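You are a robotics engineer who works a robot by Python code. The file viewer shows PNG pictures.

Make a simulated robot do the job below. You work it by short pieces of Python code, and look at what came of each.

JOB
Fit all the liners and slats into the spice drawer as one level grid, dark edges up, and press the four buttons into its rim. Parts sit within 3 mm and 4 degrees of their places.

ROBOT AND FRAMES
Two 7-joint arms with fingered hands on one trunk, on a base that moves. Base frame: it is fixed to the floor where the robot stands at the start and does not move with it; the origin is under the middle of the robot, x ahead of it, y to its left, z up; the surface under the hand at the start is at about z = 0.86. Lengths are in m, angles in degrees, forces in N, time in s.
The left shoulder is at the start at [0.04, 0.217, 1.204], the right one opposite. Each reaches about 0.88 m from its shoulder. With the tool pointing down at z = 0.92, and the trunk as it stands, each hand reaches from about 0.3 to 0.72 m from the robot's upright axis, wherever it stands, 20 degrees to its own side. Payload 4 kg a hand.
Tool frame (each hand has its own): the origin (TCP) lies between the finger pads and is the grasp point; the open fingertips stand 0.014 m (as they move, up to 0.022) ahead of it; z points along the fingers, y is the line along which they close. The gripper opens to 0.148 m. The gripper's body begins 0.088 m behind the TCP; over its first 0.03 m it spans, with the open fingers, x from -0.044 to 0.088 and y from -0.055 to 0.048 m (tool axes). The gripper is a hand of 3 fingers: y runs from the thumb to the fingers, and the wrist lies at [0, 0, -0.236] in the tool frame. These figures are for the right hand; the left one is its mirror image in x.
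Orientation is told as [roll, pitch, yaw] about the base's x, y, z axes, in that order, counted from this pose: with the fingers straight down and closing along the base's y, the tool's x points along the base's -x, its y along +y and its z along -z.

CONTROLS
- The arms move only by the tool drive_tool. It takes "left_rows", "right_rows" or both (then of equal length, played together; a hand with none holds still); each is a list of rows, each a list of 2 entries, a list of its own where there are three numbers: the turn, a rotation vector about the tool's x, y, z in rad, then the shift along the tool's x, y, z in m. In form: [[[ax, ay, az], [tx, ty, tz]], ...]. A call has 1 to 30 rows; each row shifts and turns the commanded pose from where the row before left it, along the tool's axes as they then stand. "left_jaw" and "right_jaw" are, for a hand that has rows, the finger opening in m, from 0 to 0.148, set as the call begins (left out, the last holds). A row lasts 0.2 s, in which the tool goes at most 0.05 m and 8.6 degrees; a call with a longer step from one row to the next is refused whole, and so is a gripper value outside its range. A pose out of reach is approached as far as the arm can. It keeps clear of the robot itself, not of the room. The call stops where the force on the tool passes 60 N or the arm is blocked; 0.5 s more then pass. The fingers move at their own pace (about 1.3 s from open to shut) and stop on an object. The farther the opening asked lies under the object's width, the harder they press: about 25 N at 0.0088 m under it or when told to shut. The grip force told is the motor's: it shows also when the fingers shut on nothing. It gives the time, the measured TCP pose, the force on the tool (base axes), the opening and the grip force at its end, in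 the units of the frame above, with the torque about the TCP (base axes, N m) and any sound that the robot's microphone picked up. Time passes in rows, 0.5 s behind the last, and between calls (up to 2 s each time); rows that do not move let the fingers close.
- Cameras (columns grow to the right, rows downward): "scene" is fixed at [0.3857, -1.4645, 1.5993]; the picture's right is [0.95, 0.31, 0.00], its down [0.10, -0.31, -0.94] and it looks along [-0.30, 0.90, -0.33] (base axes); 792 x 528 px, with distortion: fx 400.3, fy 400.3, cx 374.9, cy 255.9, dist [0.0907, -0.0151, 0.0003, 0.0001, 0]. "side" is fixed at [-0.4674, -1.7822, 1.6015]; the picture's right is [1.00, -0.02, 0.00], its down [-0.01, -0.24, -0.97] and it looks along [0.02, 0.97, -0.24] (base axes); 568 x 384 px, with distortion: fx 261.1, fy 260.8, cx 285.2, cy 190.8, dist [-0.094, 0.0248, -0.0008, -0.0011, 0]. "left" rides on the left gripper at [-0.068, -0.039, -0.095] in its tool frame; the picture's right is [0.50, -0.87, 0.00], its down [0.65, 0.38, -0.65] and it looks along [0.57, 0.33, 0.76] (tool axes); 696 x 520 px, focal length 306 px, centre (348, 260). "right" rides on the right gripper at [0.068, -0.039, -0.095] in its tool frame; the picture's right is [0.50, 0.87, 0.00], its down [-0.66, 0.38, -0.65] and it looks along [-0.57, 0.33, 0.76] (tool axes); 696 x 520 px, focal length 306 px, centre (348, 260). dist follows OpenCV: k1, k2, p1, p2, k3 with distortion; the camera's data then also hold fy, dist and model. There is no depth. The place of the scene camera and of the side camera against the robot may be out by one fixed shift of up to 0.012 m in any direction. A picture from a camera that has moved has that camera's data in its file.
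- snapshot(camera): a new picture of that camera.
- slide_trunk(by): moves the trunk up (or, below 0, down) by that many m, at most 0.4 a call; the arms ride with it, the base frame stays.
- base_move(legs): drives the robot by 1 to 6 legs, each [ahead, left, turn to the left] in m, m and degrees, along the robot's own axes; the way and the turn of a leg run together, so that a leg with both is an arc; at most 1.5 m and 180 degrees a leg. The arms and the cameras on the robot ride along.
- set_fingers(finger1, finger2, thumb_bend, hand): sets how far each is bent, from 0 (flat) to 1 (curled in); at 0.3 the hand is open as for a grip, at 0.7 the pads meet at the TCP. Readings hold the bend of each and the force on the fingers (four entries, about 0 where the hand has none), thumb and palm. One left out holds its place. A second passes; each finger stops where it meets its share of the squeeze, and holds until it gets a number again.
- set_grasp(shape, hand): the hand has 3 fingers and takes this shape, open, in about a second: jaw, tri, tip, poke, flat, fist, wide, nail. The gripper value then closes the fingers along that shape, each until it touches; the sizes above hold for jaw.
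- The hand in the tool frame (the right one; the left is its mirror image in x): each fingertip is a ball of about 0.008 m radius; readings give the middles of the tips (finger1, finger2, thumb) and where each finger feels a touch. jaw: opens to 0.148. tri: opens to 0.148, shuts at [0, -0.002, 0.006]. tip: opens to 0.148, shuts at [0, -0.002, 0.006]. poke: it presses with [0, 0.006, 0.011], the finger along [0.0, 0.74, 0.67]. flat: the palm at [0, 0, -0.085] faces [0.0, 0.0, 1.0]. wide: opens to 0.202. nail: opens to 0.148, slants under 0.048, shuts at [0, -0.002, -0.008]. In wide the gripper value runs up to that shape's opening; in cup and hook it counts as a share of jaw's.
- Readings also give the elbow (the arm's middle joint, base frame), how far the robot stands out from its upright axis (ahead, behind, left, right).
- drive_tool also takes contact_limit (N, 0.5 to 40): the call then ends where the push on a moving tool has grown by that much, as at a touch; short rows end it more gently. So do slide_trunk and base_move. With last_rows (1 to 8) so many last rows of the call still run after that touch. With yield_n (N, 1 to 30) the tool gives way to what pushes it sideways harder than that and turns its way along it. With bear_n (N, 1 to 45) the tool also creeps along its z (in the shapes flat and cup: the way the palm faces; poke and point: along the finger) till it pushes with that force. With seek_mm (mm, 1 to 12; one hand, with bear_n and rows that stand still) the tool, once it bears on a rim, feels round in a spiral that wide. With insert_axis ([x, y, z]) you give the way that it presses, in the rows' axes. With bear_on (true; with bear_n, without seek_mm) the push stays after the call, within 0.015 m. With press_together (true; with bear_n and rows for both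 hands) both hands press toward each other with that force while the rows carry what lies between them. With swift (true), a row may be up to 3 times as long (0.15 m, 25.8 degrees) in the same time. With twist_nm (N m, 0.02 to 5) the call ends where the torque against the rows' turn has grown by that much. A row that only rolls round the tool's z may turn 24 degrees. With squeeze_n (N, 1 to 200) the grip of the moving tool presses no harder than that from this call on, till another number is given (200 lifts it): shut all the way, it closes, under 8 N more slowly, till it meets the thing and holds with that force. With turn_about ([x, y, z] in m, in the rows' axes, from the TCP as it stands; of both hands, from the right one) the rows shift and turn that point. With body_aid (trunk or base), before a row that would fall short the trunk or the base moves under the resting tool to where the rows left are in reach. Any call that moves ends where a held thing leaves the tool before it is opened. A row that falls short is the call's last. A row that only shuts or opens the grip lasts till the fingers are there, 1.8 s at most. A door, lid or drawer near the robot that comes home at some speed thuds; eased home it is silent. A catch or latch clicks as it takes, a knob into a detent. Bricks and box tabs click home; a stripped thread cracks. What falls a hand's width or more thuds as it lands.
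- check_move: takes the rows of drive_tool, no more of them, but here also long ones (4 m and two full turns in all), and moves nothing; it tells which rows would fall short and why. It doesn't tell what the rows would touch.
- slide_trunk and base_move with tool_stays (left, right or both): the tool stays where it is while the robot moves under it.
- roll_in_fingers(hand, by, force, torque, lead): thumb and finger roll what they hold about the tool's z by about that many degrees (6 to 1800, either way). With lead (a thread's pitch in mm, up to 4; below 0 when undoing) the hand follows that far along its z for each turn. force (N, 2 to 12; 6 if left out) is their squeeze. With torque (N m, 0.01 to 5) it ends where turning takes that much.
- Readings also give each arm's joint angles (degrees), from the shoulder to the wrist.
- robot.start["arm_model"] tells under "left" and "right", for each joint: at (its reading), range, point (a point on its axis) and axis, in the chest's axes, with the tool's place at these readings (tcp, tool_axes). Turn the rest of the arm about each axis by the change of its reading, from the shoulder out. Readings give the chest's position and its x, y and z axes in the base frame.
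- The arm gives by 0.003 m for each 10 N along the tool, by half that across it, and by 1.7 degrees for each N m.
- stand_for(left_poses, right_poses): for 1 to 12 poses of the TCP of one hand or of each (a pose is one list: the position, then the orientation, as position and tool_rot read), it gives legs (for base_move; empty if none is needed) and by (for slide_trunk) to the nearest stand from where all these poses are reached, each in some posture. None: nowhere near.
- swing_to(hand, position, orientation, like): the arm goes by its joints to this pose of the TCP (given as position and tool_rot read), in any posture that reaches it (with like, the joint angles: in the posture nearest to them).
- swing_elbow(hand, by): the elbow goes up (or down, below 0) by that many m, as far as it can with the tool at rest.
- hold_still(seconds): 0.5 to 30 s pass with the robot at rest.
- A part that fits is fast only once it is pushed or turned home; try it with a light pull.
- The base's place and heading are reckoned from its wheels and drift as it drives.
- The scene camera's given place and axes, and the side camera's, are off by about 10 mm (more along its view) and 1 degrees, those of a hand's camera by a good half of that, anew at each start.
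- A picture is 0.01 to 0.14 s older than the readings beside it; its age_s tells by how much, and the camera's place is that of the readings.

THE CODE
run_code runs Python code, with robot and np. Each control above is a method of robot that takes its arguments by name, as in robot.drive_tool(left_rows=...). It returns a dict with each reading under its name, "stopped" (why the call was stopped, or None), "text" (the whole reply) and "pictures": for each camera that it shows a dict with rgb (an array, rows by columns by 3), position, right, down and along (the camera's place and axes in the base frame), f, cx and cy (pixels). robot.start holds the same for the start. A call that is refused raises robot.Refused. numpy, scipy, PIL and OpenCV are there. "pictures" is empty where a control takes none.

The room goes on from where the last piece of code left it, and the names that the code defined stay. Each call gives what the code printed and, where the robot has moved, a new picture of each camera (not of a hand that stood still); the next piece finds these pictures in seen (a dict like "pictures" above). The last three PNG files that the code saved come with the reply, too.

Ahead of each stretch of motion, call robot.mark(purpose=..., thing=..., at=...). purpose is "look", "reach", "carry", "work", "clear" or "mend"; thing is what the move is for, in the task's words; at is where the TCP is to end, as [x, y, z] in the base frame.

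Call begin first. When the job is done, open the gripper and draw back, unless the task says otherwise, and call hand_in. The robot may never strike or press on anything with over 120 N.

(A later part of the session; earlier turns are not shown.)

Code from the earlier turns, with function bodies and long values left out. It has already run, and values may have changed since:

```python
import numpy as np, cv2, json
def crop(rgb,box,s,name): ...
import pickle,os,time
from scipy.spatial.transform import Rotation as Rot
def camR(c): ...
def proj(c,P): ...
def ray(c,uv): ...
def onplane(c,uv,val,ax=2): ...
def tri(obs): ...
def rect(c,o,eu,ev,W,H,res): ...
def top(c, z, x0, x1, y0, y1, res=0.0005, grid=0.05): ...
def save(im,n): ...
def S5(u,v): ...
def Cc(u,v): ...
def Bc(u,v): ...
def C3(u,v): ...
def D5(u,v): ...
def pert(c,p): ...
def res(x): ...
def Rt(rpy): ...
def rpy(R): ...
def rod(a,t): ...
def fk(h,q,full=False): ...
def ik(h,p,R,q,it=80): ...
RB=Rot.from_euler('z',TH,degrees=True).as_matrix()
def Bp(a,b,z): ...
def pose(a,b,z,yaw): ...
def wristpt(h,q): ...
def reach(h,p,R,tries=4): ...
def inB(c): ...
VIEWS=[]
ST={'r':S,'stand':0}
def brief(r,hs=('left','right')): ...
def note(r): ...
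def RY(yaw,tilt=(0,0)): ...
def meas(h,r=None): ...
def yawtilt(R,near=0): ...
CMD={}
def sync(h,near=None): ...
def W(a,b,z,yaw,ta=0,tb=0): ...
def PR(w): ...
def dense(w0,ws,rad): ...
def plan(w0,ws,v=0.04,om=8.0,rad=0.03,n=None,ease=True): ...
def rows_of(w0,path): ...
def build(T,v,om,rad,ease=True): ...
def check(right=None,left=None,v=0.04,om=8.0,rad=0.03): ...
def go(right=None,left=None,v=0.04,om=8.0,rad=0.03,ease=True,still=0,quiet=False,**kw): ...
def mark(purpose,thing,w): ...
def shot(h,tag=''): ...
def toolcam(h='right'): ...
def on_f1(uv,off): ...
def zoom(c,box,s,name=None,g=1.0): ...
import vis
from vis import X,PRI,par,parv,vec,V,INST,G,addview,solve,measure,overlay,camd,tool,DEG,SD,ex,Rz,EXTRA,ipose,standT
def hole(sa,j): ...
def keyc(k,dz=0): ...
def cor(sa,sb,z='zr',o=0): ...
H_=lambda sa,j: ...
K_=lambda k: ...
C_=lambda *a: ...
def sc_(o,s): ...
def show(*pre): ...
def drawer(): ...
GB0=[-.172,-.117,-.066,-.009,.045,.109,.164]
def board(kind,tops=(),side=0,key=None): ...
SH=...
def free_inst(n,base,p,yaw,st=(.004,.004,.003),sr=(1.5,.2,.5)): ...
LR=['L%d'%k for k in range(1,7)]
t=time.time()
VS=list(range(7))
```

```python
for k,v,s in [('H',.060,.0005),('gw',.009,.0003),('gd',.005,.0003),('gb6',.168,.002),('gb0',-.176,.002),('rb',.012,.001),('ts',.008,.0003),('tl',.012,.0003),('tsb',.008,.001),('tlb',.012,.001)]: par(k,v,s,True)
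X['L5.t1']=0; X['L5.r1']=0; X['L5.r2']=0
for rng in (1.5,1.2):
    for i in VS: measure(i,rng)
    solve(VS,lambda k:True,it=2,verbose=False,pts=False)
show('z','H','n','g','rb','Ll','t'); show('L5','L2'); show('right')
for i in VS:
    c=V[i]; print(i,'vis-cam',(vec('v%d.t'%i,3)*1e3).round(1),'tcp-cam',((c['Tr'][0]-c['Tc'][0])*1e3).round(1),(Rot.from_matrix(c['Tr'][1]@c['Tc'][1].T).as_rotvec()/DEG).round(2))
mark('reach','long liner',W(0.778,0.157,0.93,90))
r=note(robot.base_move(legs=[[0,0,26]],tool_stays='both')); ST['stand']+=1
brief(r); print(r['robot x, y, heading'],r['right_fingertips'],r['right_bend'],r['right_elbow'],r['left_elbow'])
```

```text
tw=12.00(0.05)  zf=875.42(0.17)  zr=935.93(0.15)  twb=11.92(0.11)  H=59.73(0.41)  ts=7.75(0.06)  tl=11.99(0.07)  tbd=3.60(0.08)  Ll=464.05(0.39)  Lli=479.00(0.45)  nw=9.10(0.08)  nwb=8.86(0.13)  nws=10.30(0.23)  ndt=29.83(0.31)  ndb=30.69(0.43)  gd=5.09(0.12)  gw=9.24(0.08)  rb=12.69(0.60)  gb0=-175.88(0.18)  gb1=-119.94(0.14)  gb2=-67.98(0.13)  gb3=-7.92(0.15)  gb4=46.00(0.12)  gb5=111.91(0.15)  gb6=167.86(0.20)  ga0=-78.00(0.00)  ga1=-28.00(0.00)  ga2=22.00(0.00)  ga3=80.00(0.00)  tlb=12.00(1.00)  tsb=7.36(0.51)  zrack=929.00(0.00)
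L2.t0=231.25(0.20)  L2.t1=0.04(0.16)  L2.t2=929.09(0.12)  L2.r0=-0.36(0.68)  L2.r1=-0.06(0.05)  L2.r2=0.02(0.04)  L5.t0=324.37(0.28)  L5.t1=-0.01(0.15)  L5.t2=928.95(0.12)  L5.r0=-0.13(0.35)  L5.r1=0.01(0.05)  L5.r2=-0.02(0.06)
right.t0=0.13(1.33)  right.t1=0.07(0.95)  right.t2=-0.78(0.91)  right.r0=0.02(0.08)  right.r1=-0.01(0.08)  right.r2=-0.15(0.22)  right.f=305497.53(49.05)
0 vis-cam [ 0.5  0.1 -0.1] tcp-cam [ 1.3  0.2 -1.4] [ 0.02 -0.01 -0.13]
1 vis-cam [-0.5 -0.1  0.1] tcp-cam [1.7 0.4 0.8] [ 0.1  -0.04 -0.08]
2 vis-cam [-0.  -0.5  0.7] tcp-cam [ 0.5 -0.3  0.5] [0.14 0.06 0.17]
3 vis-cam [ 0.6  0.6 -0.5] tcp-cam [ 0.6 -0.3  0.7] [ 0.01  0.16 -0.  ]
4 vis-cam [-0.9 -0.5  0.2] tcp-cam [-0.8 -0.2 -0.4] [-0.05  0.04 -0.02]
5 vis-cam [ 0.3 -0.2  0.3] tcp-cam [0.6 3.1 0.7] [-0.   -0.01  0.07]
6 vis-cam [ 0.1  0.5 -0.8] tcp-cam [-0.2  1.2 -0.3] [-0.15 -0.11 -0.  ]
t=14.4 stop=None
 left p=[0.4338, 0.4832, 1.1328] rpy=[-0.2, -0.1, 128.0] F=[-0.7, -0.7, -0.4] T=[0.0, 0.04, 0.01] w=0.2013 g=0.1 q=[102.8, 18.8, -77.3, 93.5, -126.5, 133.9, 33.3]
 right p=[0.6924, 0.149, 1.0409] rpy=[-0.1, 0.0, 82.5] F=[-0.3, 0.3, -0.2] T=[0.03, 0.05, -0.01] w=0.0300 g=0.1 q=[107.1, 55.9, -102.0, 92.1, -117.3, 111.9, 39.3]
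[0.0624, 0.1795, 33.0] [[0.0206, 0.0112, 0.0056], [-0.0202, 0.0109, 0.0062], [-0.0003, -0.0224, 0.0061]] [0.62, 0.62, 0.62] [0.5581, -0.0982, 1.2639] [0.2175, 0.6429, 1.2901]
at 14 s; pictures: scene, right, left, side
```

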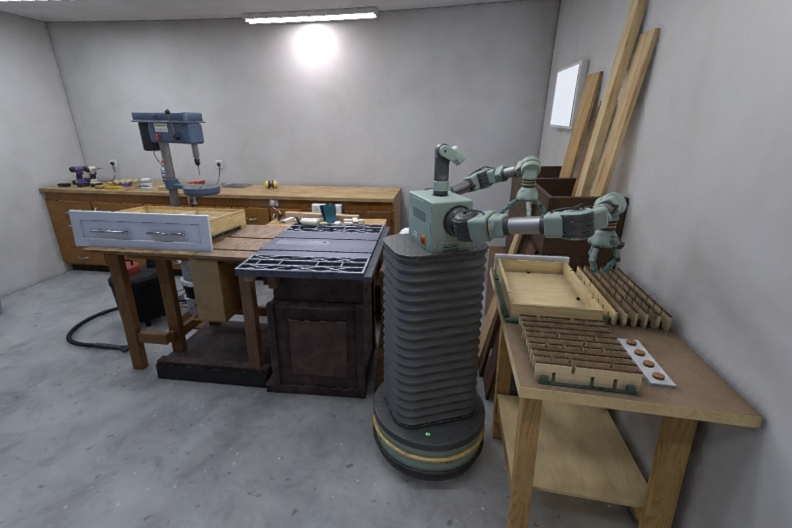

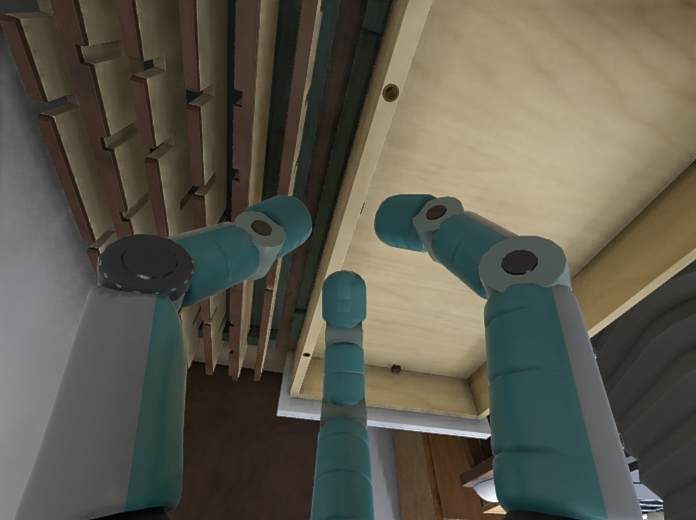

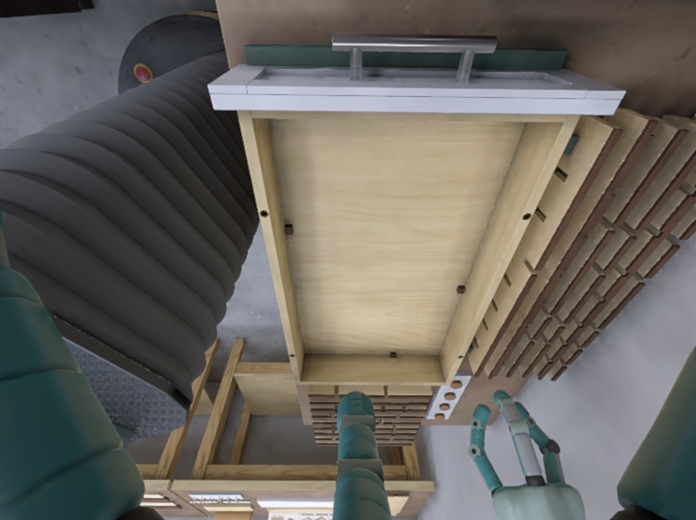

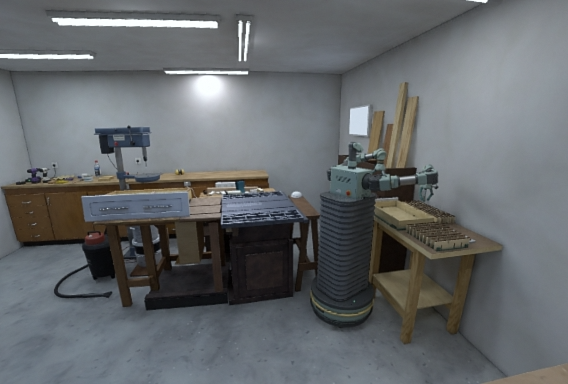

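```python
from scipy.ndimage import map_coordinates, gaussian_filter
for i in VS:
    for k in range(3): PRI['v%d.r%d'%(i,k)]=(0,0.06*DEG); PRI['v%d.t%d'%(i,k)]=(0,0.0007)
WORLD=['D']+LR      # what now stands still in the scene
def gradimg(c,s):
    im=gaussian_filter(c['rgb'].astype(np.float32),(s,s,0)).mean(2); gy,gx=np.gradient(im); return gx,gy
def edgepts(i,only=None):
    sc,cm,caps,boxes=vis.prep(i); P=[];N=[];PO=[]
    for n in sc:
        if n=='_own' or (only is not None and n not in only): continue
        Sx=vis.samples(i,n,sc,cm,caps,boxes,step=6)
        if Sx is None or len(Sx[0])==0: continue
        g,p,R=sc[n]; SI,T=Sx[0],Sx[1]; P.append((g.seg[SI,0]*(1-T[:,None])+g.seg[SI,1]*T[:,None])@R.T+p); N.append(Sx[4]); PO.append(Sx[6])
    if not P: return np.zeros((0,3)),np.zeros((0,2)),np.zeros(0),cm
    return np.concatenate(P),np.concatenate(N),np.concatenate(PO),cm
def escore(gr,cm,P,N,PO):
    uv=vis.pj(cm,P); co=[uv[...,1],uv[...,0]]
    d=map_coordinates(gr[0],co,order=1)*N[:,0]+map_coordinates(gr[1],co,order=1)*N[:,1]
    d=np.where(PO==0,np.abs(d),-d*PO); return np.tanh(d/8).sum(-1)
def coarse_stand(ids,rt=0.012,rr=1.5):
    s=V[ids[0]]['stand']; E=[(gradimg(V[i],1.3),)+edgepts(i,[n for n in V[i]['insts'] if INST[n]['mode']!='hand']) for i in ids]
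    g=np.arange(-rt,rt+1e-9,0.001); D=np.array([[x,y,0] for x in g for y in g]); best=(-1e9,)
    for t in np.arange(-rr,rr+1e-9,0.25)*DEG:
        sc=sum(escore(gr,cm,((P-vis.C0)@Rz(t)+vis.C0)[None]-(D@Rz(t))[:,None],N,PO) for gr,P,N,PO,cm in E)
        if sc.max()>best[0]: best=(sc.max(),D[sc.argmax()],t)
    _,d,t=best; t0=vec('s%d.t'%s,3); t1=Rz(t)@t0+d
    X['s%d.t0'%s]=t1[0]; X['s%d.t1'%s]=t1[1]; X['s%d.r2'%s]+=t; print('coarse stand',d*1e3,t/DEG,best[0]/sum(len(e[1]) for e in E))
def new_stand():
    o=ST['stand']; s=ST['stand']=o+1
    parv('s%d.t'%s,vec('s%d.t'%o,3),[.02,.02,.0007],True); parv('s%d.r'%s,vec('s%d.r'%o,3),[.06*DEG,.06*DEG,2*DEG],True); ST['fresh']=True
def meas(h,r=None):
    r=r or ST['r']; Rs,ts=standT(ST['stand']); return Rs@(np.array(r[h+'_position'])@RB)+ts, Rs@RB.T@Rt(r[h+'_tool_rot'])
def toB(p): Rs,ts=standT(ST['stand']); return RB@(Rs.T@(np.array(p[:3])-ts))
def mark(purpose,thing,w): robot.mark(purpose=purpose,thing=thing,at=[round(float(x),4) for x in toB(w)])
def setcmd(i):
    h=V[i]['hand']; p,R=tool(i); y,t=yawtilt(R,CMD[h][3]); old=CMD[h].copy(); CMD[h]=np.r_[p,y,t]
    print(' ',h,'at',CMD[h][:3],CMD[h][3:].round(2),'moved est by',((CMD[h]-old)[:3]*1e3).round(1),(CMD[h]-old)[3:].round(2))
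def grab(tag='',held=(),hs=('right','left')):
    ids=[shot(h,tag)['idx'] for h in hs]
    for i in ids:
        addview(VIEWS[i],WORLD+list(held),link=(sum(ids)-i if len(ids)==2 else None))
        for k in range(3): PRI['v%d.r%d'%(i,k)]=(0,0.06*DEG); PRI['v%d.t%d'%(i,k)]=(0,0.0007)
    return ids
def fit(ids,extra=(),rngs=(2.5,1.5,1.2),only=None,stand=False,verbose=True):
    pre=tuple('v%d.'%i for i in ids)+tuple(e if e[-1]=='.' else e+'.' for e in extra)+(('s%d.'%V[ids[0]]['stand'],) if stand else ())
    for k,rg in enumerate(rngs):
        for i in ids: measure(i,rg,only=only)
        solve(ids,lambda k:k.startswith(pre),it=2,pts=False,verbose=verbose and k==len(rngs)-1)
def look(tag='',held=(),hs=('right','left'),rngs=(3,2,1.3)):
    ids=grab(tag,held,hs); fr=ST.pop('fresh',False)
    if fr: coarse_stand(ids)
    fit(ids,only=WORLD,stand=fr,rngs=rngs)
    for i in ids: setcmd(i)
    VS.extend(ids); return ids
ST['stand']-=1; new_stand()
for h in CMD: sync(h)
ids=look('turned'); show('s2')
save(overlay(ids[0]),'a.png')
```

```text
coarse stand [0. 4. 0.] 0.5 0.6815090440531137
view 8 right n 1086 med 0.16 >1px 0.00 dt [0.3 0.5 0.6] dr [-0.03 -0.02  0.01] 
view 9 left n 1542 med 0.13 >1px 0.01 dt [-0.3 -0.5 -0.2] dr [ 0.07  0.03 -0.03] 
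  right at [ 0.1613 -0.1077  1.0405] [74.77  0.1  -0.14] moved est by [ 1.2  4.3 -0.1] [ 0.53  0.06 -0.05]
  left at [-0.0497  0.2562  1.1317] [120.24   0.34  -0.19] moved est by [-1.9  0.4 -1.2] [ 0.5   0.09 -0.06]
s2.t0=2.57(0.51)  s2.t1=1.28(0.51)  s2.t2=0.22(0.41)  s2.r0=0.09(0.03)  s2.r1=-0.01(0.04)  s2.r2=0.75(0.04)
at 14 s; pictures: a.png
```

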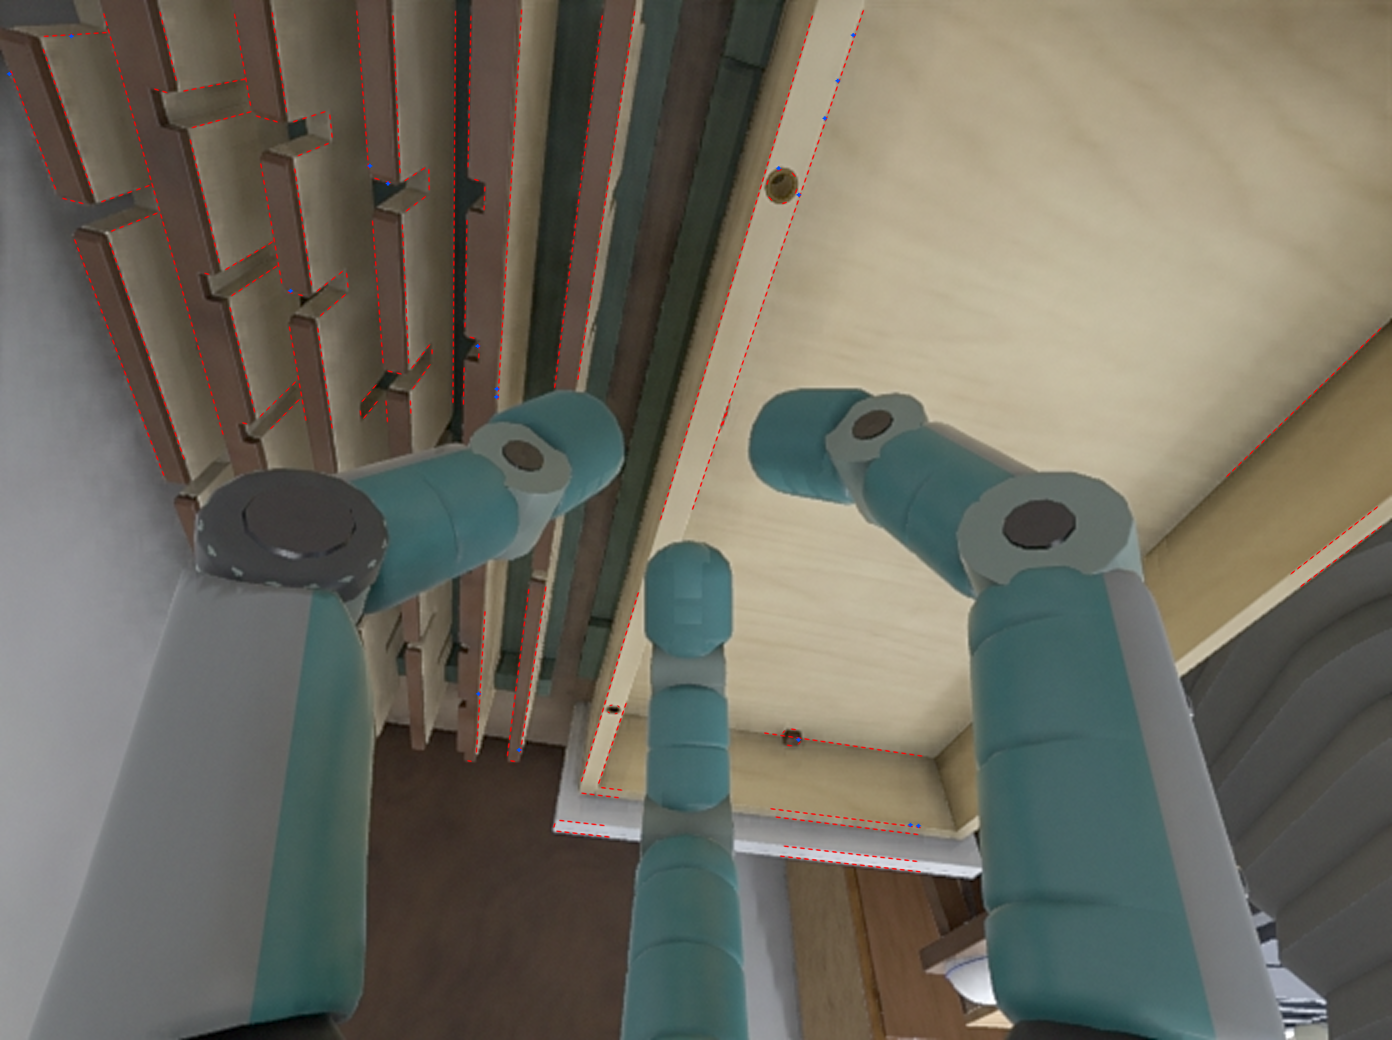

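```python
def go(right=None,left=None,v=0.04,om=8.0,rad=0.03,ease=True,still=0,quiet=False,**kw):
    Pth=build(dict(right=right,left=left),v,om,rad,ease)
    rows={h:rows_of(CMD[h],P)+[[[0,0,0],[0,0,0]]]*still for h,P in Pth.items()}; n=len(list(rows.values())[0])
    k=int(np.ceil(n/30)); m=int(np.ceil(n/k))
    for i in range(0,n,m):
        r=note(robot.drive_tool(**{h+'_rows':rw[i:i+m] for h,rw in rows.items()},**kw))
        if r['stopped']: break
    for h,P in Pth.items():
        CMD[h]=P[-1].copy(); p,R=meas(h); y,t=yawtilt(R,CMD[h][3]); e=np.r_[(p-CMD[h][:3])*1000,y-CMD[h][3],t-CMD[h][4:]]
        if not quiet or r['stopped']: print('t=%.1f'%r['time_s'],h,'cmd',CMD[h][:3],CMD[h][3:].round(2),'err',e.round(1),'F',(np.array(r[h+'_force'])@RB).round(1),'T',(np.array(r[h+'_torque'])@RB).round(2),'w',r[h+'_grip_width'],'g',r[h+'_gripper_force'],'q',np.round(r[h+'_joint angles']).astype(int))
        if r['stopped'] or np.abs(e[:3]).max()>4 or np.abs(e[3:]).max()>1.5:
            if r['stopped']: print('  STOP:',r['stopped'])
            sync(h)
    xs=[l for l in r['text'].split('\n') if not any(l.startswith(p) for p in ('time_s','left_','right_','trunk travel','robot x','stands out','chest ')) and 'joints allow' not in l]
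    if xs: print('  ',xs)
    return r
def hand(h='right'):
    r=ST['r']; print('  tips',(np.array(r[h+'_fingertips'])*1e3).round(1).tolist(),'ff',r[h+'_finger forces'],'w',r[h+'_grip_width'],'g',r[h+'_gripper_force'],[(k,v) for k,v in r.items() if 'touch' in k])
g=W(0.2251,0.005,0.9295,90)
mark('reach','long liner',g)
go(right=W(0.2251,0.005,0.958,90)); hand()
ids=look('hover L2')
save(overlay(ids[0],g=0.6),'a.png'); zoom(V[ids[1]],(440,250,680,480),4,'b.png');
```

```text
t=16.9 right cmd [0.2251 0.005  0.958 ] [90.  0.  0.] err [-1.6  2.9 -1.   0.  -0.   0.3] F [-0.2  0.   0. ] T [-0.01  0.    0.04] w 0.03 g 0.0 q [  95   35 -101   66 -114  101   24]
  tips [[20.6, 11.2, 5.6], [-20.2, 10.9, 6.2], [-0.3, -22.4, 6.1]] ff [0.0, 0.0, 0.0, 0.0, 0.1, 0.0] w 0.03 g 0.0 []
view 10 right n 1245 med 0.32 >1px 0.04 dt [ 0.5 -1.1 -0.9] dr [-0.05  0.03 -0.07] 
view 11 left n 1365 med 0.14 >1px 0.01 dt [-0.3 -0.5 -0.1] dr [ 0.07  0.01 -0.02] 
  right at [0.2236 0.0064 0.9578] [89.98  0.03  0.26] moved est by [-1.5  1.4 -0.2] [-0.02  0.03  0.26]
  left at [-0.0497  0.2563  1.1315] [120.25   0.33  -0.21] moved est by [ 0.   0.1 -0.2] [ 0.01 -0.01 -0.02]
at 17 s; pictures: scene, right, side, a.png, b.png
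```

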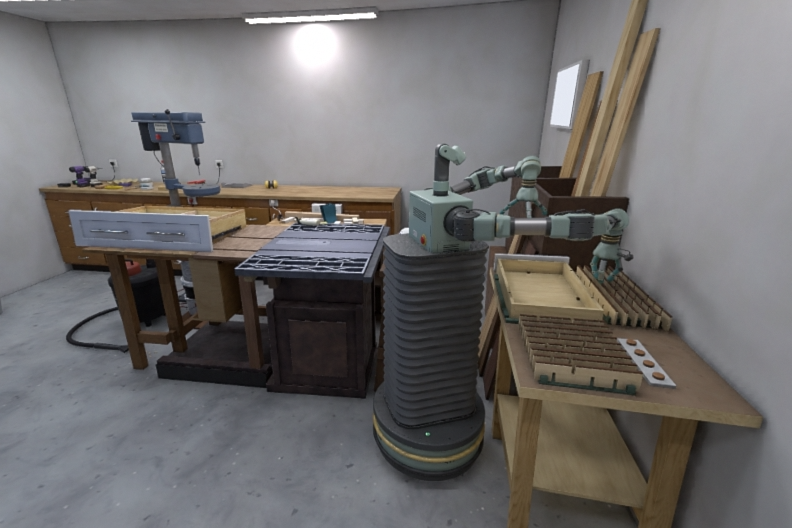

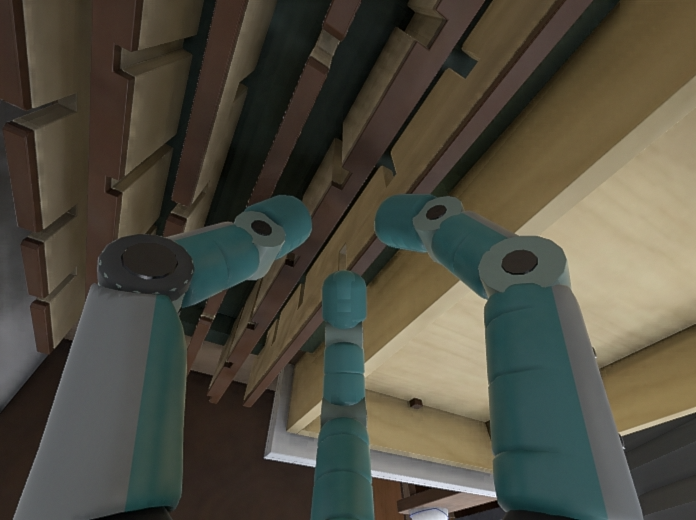

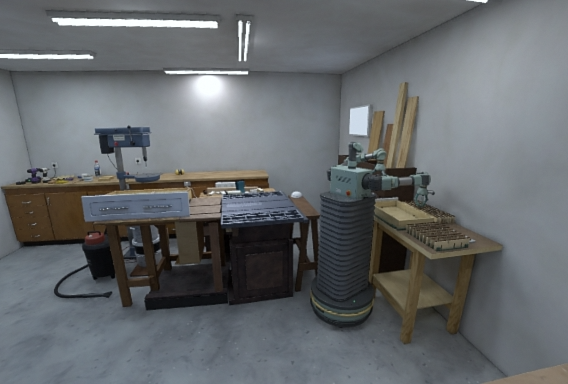

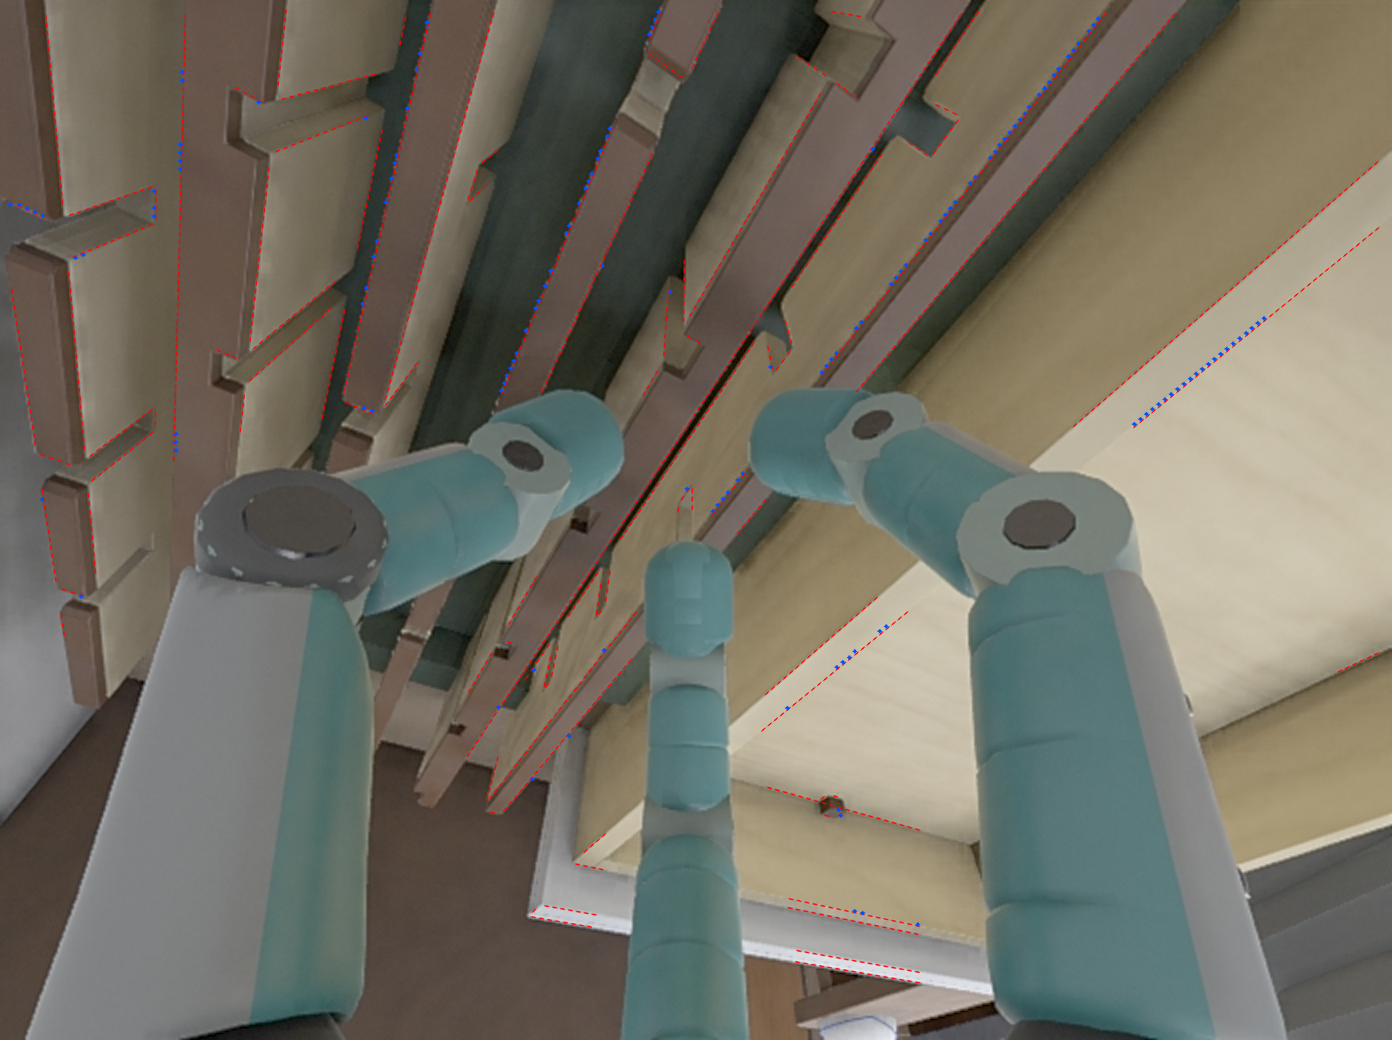

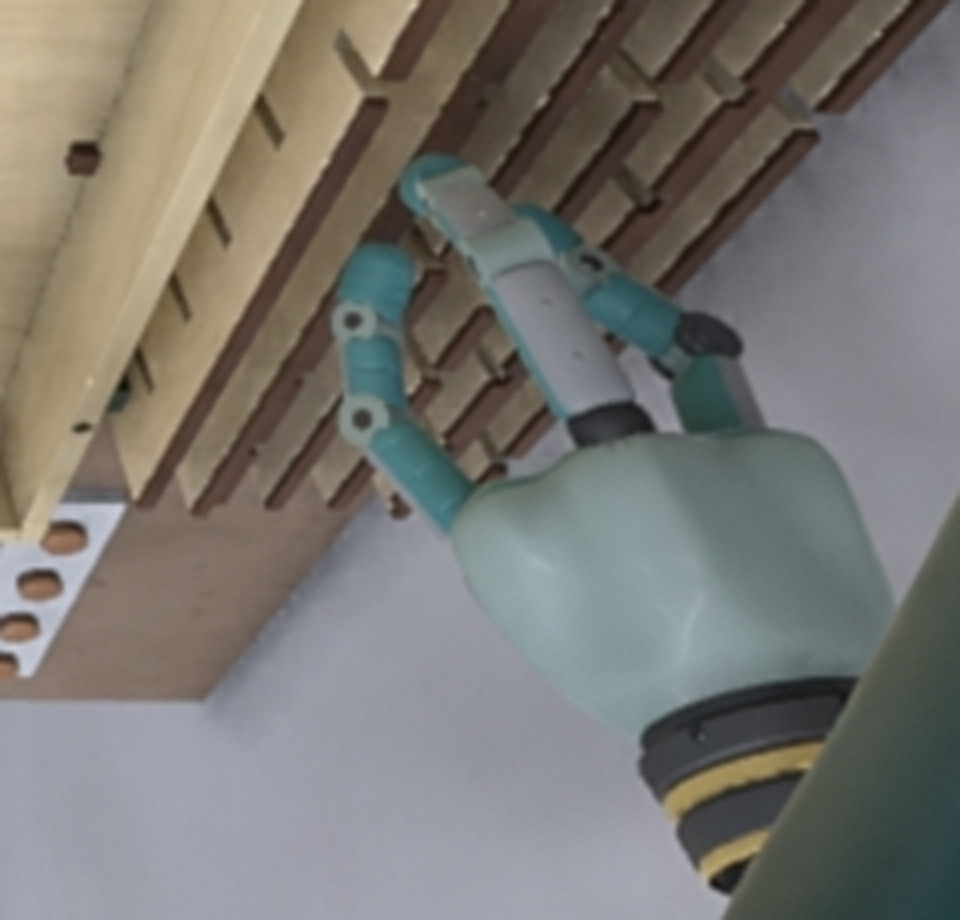

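```python
par('ch',.0008,.0005)
def board(kind,tops=(),side=0,key=None):
    long=kind[0]=='L'; lin=side!=0
    def f():
        g=G(); H=X['H']; tb=X['tbd']; t=(X['tl'] if lin else X['ts'])/2; L=X[('Ll' if long else 'Ls')+('i' if lin else '')]/2; ch=X['ch']; q=0.7071
        pos=[X[('gb%d' if long else 'ga%d')%j] for j in range(7 if long else 4)]
        g.b([-L,-t,-H],[L,t,0])
        def topedge(p,r,n,tag,dark=None):   # outline of a bevelled top edge with outward normal n
            p=np.array(p,float); r=np.array(r,float); n=np.array(n,float); nc=(n+[0,0,1])*q; dz=np.array([0,0,ch])
            g.e(p-dz,r-dz,[(tuple(-n),0.0),(tuple(nc),0.0)],tag,dark); g.e(p-n*ch,r-n*ch,[(tuple(-nc),0.0),((0,0,1),0.1)],tag,dark)
        for sy in (-1,1):
            fc=[((0,sy,0),0.03)]; y=sy*t
            gro=lin and sy==side; Le=L-(X['rb'] if gro and long else 0)
            cuts=[pos[j] for j in (range(len(pos)) if gro else tops)]; xs=[-Le+.001]+[x+d for x in cuts for d in(-.0065,.0065)]+[Le-.001]
            for k in range(0,len(xs),2):
                g.e([xs[k],y,-tb],[xs[k+1],y,-tb],fc,'band',dark=(0,0,1)); topedge([xs[k],y,0],[xs[k+1],y,0],(0,sy,0),'sil')
            cuts=[pos[j] for j in range(len(pos)) if (gro or (not lin and j not in tops))]; xs=[-L+.015]+[x+d for x in cuts for d in(-.011,.011)]+[L-.015]
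            fv=[((0,sy,0),0.15)]
            for k in range(0,len(xs),2): g.e([xs[k],sy*X['tlb' if lin else 'tsb']/2,-H],[xs[k+1],sy*X['tlb' if lin else 'tsb']/2,-H],fv,'bot')
            for sx in (-1,1):
                if not(gro and long): g.e([sx*L,y,-.005],[sx*L,y,-.028],fv+[((-sx,0,0),0.0)],'end')
                else: g.e([sx*Le,y,-.005],[sx*Le,y,-.028],fv+[((-sx,0,0),0.0)],'rab')
            if not lin:
                for j,x in enumerate(pos):
                    if j in tops: z0,z1,w=-.005,-X['ndt'],X['nw']/2
                    else: z0,z1,w=-H+.012,-H+X['ndb'],X['nwb']/2
                    for sx in(-1,1): g.e([x+sx*w,y,z0],[x+sx*w,y,z1],fv,'nv' if j in tops else 'nb')
                    g.e([x-w,y,z1],[x+w,y,z1],fv,'nd')
            elif gro:
                for x in pos:
                    w=X['gw']/2; yb=y-sy*X['gd']
                    for sx in(-1,1): g.e([x+sx*w,y,-.005],[x+sx*w,y,-H+.01],fv,'gv')
                    g.e([x-w,yb,-tb],[x+w,yb,-tb],fc,'gb',dark=(0,0,1)); g.e([x-w,yb,0],[x+w,yb,0],[((0,-sy,0),0.0),((0,0,1),0.1)],'gb')
                    for sx in(-1,1):
                        topedge([x+sx*X['gws']/2,yb,0],[x+sx*X['gws']/2,y,0],(-sx,0,0),'gs',dark=(sx,0,0)); g.e([x+sx*w,yb,-tb],[x+sx*w,y,-tb],[((-sx,0,0),0.03)],'gs',dark=(0,0,1))
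        for sx in (-1,1):
            y0,y1=(-t,t) if not(lin and long) else (-side*t,side*(t-X['gd']))
            topedge([sx*L,y0,0],[sx*L,y1,0],(sx,0,0),'te'); g.e([sx*L,y0,-tb],[sx*L,y1,-tb],[((sx,0,0),0.03)],'te',dark=(0,0,1))
            for j in tops:
                x=pos[j]; topedge([x+sx*X['nws']/2,-t,0],[x+sx*X['nws']/2,t,0],(-sx,0,0),'tn'); g.e([x+sx*X['nw']/2,-t,-tb],[x+sx*X['nw']/2,t,-tb],[((-sx,0,0),0.03)],'tn',dark=(0,0,1))
        return g.done()
    return f
par('gws',.0095,.001)
SH={'L1':board('L',(4,)),'L2':board('L',side=-1),'L3':board('L',(1,4,5)),'L4':board('L',(1,2,4,5)),'L5':board('L',side=1),'L6':board('L',(0,1,2,4,5,6))}
for n in LR: INST[n]['shape']=SH[n]
# centre line of finger 2 in the right camera
def fcenter(c,v):
    row=c['rgb'][v-2:v+3,300:390].astype(float).mean(0); t=(row[:,1]+row[:,2])/2-row[:,0]
    g=np.gradient(t); a=g.argmax(); b=g.argmin()
    f=lambda k,s:(np.maximum(s*g[k-2:k+3],0)*np.arange(k-2,k+3)).sum()/np.maximum(s*g[k-2:k+3],0).sum()
    return 300+(f(a,1)+f(b,-1))/2, f(b,-1)-f(a,1)
for i in (2,8,10): print(i,[(v,)+tuple(np.round(fcenter(V[i],v),1)) for v in ((365,410,470,505) if i==2 else (300,360,390,450,505))])
```

```text
2 [(365, np.float64(344.9), np.float64(35.5)), (410, np.float64(344.1), np.float64(36.0)), (470, np.float64(343.5), np.float64(49.3)), (505, np.float64(342.6), np.float64(56.8))]
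8 [(300, np.float64(343.9), np.float64(43.6)), (360, np.float64(343.5), np.float64(40.3)), (390, np.float64(343.5), np.float64(41.6)), (450, np.float64(342.7), np.float64(53.0)), (505, np.float64(342.0), np.float64(61.8))]
10 [(300, np.float64(343.8), np.float64(44.1)), (360, np.float64(343.7), np.float64(39.9)), (390, np.float64(343.5), np.float64(41.4)), (450, np.float64(342.8), np.float64(51.2)), (505, np.float64(342.2), np.float64(62.0))]
at 17 s; pictures: none, as the robot has not moved
```

```python
def heproj(P,h='right'):
    p=vis.NOM[h][0]+vec(h+'.t',3); R=ex(vec(h+'.r',3))@vis.NOM[h][1]; return vis.pj((p,R,305.5),np.array(P,float))
FC=[]
for i,vs in ((2,(365,410,470,505)),(8,(300,360,390,450,505))):
    caps=vis.finger_caps(V[i]['tips'])[3:6]; d=np.array([-.866,.5,0])
    pl=np.concatenate([np.linspace(a,b,30) for a,b,r in caps]); pl=(pl@d)[:,None]*d+pl*[0,0,1]
    uv=heproj(pl)
    for v in vs: FC.append((pl[np.abs(uv[:,1]-v).argmin()],fcenter(V[i],v)[0]))
FP=np.array([f[0] for f in FC]); FU=np.array([f[1] for f in FC])
def fcres(): return (heproj(FP)[:,0]-FU)/0.5
EXTRA.append(fcres)
for rng in (1.5,1.2):
    for i in VS: measure(i,rng)
    solve(VS,lambda k:k!='zrack',it=2,verbose=rng<1.3,pts=False)
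show('z','H','n','g','rb','Ll','t','ch'); show('right','left'); print(fcres()*.5)
for n in LR: show(n+'.')
setcmd(10); setcmd(11)
im=cv2.resize(V[10]['rgb'],None,fx=4,fy=4,interpolation=cv2.INTER_CUBIC)
for t in V[10]['tips']:
    c0=vis.NOM['right'][0]+vec('right.t',3); d=t-c0; d/=np.linalg.norm(d); e1=np.cross(d,[0,0,1]); e1/=np.linalg.norm(e1); e2=np.cross(d,e1)
    pts=heproj([t+0.008*(np.cos(a)*e1+np.sin(a)*e2) for a in np.linspace(0,6.28,40)])
    cv2.polylines(im,[((pts+.5)*4).astype(np.int32)],True,(255,255,0),1)
save(im[650:1400,800:2000],'a.png')
```

```text
view 0 right n 648 med 0.09 >1px 0.01 dt [ 0.6  0.1 -0. ] dr [ 0.02 -0.03 -0.02] 
view 1 left n 199 med 0.10 >1px 0.00 dt [-0.6 -0.1  0.1] dr [-0.    0.03  0.  ] 
view 2 right n 1249 med 0.09 >1px 0.00 dt [-0.2 -1.2  0.7] dr [0.01 0.01 0.  ] 
view 3 left n 420 med 0.19 >1px 0.06 dt [ 0.5  0.7 -0.4] dr [0.03 0.01 0.  ] 
view 4 right n 1252 med 0.13 >1px 0.00 dt [-0.8 -0.6  0.2] dr [ 0.01 -0.04 -0.01] 
view 5 left n 1491 med 0.12 >1px 0.01 dt [0.7 0.3 0.2] dr [ 0.   -0.03  0.01] 
view 6 right n 1092 med 0.13 >1px 0.00 dt [-0.2  0.7 -0.8] dr [-0.04  0.02  0.02] 
view 8 right n 1088 med 0.14 >1px 0.00 dt [0.  0.8 0.8] dr [-0.01 -0.02  0.04] 
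view 9 left n 1521 med 0.13 >1px 0.01 dt [-0.2 -0.1 -0. ] dr [ 0.02  0.02 -0.01] 
view 10 right n 1178 med 0.13 >1px 0.01 dt [ 0.3 -0.6 -0.8] dr [-0.01  0.01 -0.04] 
view 11 left n 1347 med 0.13 >1px 0.01 dt [-0.2 -0.1  0. ] dr [ 0.03  0.01 -0.  ] 
tw=12.02(0.04)  zf=875.33(0.19)  zr=935.75(0.17)  twb=11.98(0.10)  H=59.64(0.36)  ts=7.98(0.03)  tl=12.16(0.04)  tbd=3.71(0.13)  Ll=463.97(0.36)  Lli=478.84(0.38)  nw=9.11(0.05)  nwb=8.89(0.09)  nws=10.80(0.17)  ndt=30.03(0.21)  ndb=30.59(0.37)  gd=5.16(0.10)  gw=9.18(0.05)  rb=12.73(0.60)  gb0=-175.81(0.17)  gb1=-119.86(0.12)  gb2=-67.94(0.09)  gb3=-7.90(0.09)  gb4=46.04(0.09)  gb5=111.95(0.12)  gb6=167.93(0.16)  ga0=-78.00(0.00)  ga1=-28.00(0.00)  ga2=22.00(0.00)  ga3=80.00(0.00)  tlb=11.73(0.33)  tsb=7.93(0.32)  zrack=929.00(0.00)  ch=0.38(0.15)  gws=9.14(0.18)
right.t0=1.75(0.67)  right.t1=1.19(0.29)  right.t2=-0.78(0.65)  right.r0=0.03(0.04)  right.r1=-0.01(0.04)  right.r2=0.09(0.10)  right.f=305496.31(48.78)  left.t0=5.34(0.56)  left.t1=8.53(0.58)  left.t2=2.94(0.69)  left.r0=-0.54(0.05)  left.r1=0.51(0.05)  left.r2=-0.22(0.11)  left.f=305493.93(49.42)
[-0.2148  0.0102 -0.2026 -0.0028 -0.03    0.0778 -0.0053  0.2262  0.1683]
L1.t0=200.24(0.15)  L1.t1=0.04(0.10)  L1.t2=929.07(0.10)  L1.r0=-0.04(0.07)  L1.r1=-0.03(0.02)  L1.r2=0.00(0.02)
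L2.t0=231.22(0.17)  L2.t1=0.02(0.10)  L2.t2=929.15(0.09)  L2.r0=0.03(0.19)  L2.r1=-0.07(0.03)  L2.r2=0.04(0.02)
L3.t0=262.28(0.19)  L3.t1=0.08(0.11)  L3.t2=929.03(0.09)  L3.r0=0.13(0.09)  L3.r1=0.04(0.03)  L3.r2=0.04(0.03)
L4.t0=293.42(0.22)  L4.t1=0.02(0.11)  L4.t2=928.92(0.09)  L4.r0=0.10(0.12)  L4.r1=-0.02(0.03)  L4.r2=0.01(0.03)
L5.t0=324.38(0.24)  L5.t1=-0.03(0.11)  L5.t2=928.91(0.10)  L5.r0=-0.04(0.13)  L5.r1=-0.01(0.04)  L5.r2=0.00(0.03)
L6.t0=355.58(0.27)  L6.t1=-12.97(0.12)  L6.t2=928.91(0.11)  L6.r0=-0.14(0.22)  L6.r1=-0.04(0.03)  L6.r2=0.04(0.03)
  right at [0.2244 0.0079 0.9574] [90.22  0.05  0.27] moved est by [ 0.8  1.5 -0.3] [0.24 0.02 0.01]
  left at [-0.0493  0.2569  1.1312] [120.48   0.27  -0.19] moved est by [ 0.3  0.6 -0.3] [ 0.23 -0.06  0.03]
at 17 s; pictures: a.png
```

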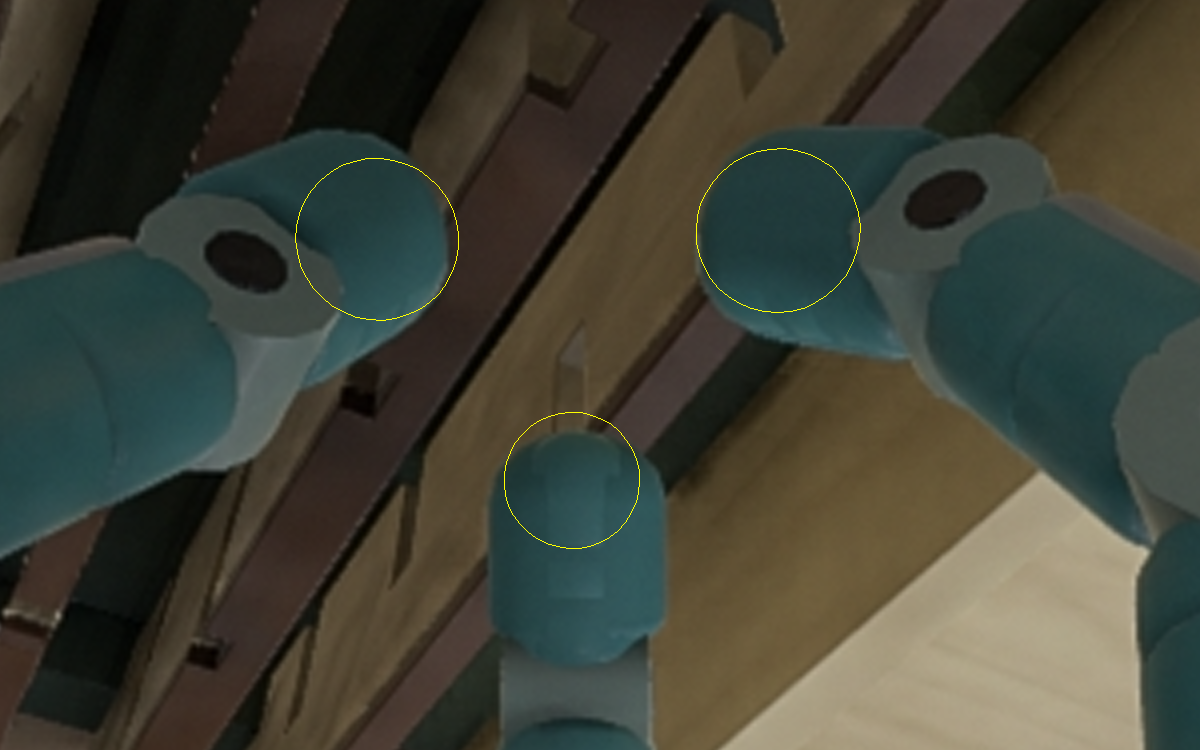

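```python
go(right=[W(0.2251,0.005,0.945,90),W(0.2251,0.005,0.9295,90)],v=0.005,rad=0.004,contact_limit=5,still=2); hand()
ids=look('down L2')
fit(ids,extra=['L1','L2','L3'],rngs=(2,1.3)); show('L1','L2','L3')
save(overlay(ids[0],g=0.6),'a.png'); zoom(V[ids[1]],(470,240,620,400),6,'b.png');
```

```text
t=19.0 right cmd [0.2251 0.005  0.9295] [90.  0.  0.] err [ 1.7 -0.1  2.2  0.2  0.3 -0.2] F [-0.1 -0.4  0.4] T [ 0.01 -0.03 -0.01] w 0.03 g 0.0 q [  92   36 -101   66 -115   98   25]
  tips [[20.6, 11.2, 5.6], [-20.2, 10.9, 6.2], [-0.3, -22.4, 6.1]] ff [0.1, 0.0, 0.0, 0.0, 0.2, 0.1] w 0.03 g 0.0 []
view 12 right n 969 med 0.41 >1px 0.09 dt [ 0.3 -0.9  0.6] dr [ 0.16 -0.02 -0.11] 
view 13 left n 1325 med 0.16 >1px 0.02 dt [-0.2 -0.2 -0. ] dr [ 0.02  0.02 -0.01] 
  right at [0.2257 0.0046 0.9304] [90.08  0.26 -0.19] moved est by [ 0.6 -0.4  0.9] [ 0.08  0.26 -0.19]
  left at [-0.0493  0.2569  1.1312] [120.47   0.27  -0.18] moved est by [ 0.  0. -0.] [-0.01 -0.    0.  ]
view 12 right n 1035 med 0.27 >1px 0.04 dt [ 0.5 -0.9  1.1] dr [ 0.06  0.   -0.03] 
view 13 left n 1324 med 0.13 >1px 0.02 dt [-0.2 -0.2 -0. ] dr [ 0.02  0.01 -0.01] 
L1.t0=200.24(0.06)  L1.t1=-0.02(0.07)  L1.t2=929.12(0.07)  L1.r0=-0.01(0.12)  L1.r1=0.02(0.03)  L1.r2=-0.03(0.02)  L2.t0=231.27(0.04)  L2.t1=-0.26(0.07)  L2.t2=928.98(0.09)  L2.r0=-0.03(0.07)  L2.r1=-0.05(0.04)  L2.r2=0.03(0.02)  L3.t0=262.89(0.06)  L3.t1=0.12(0.23)  L3.t2=929.16(0.10)  L3.r0=-0.97(1.08)  L3.r1=-0.01(0.06)  L3.r2=0.02(0.06)
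at 19 s; pictures: scene, right, side, a.png, b.png
```

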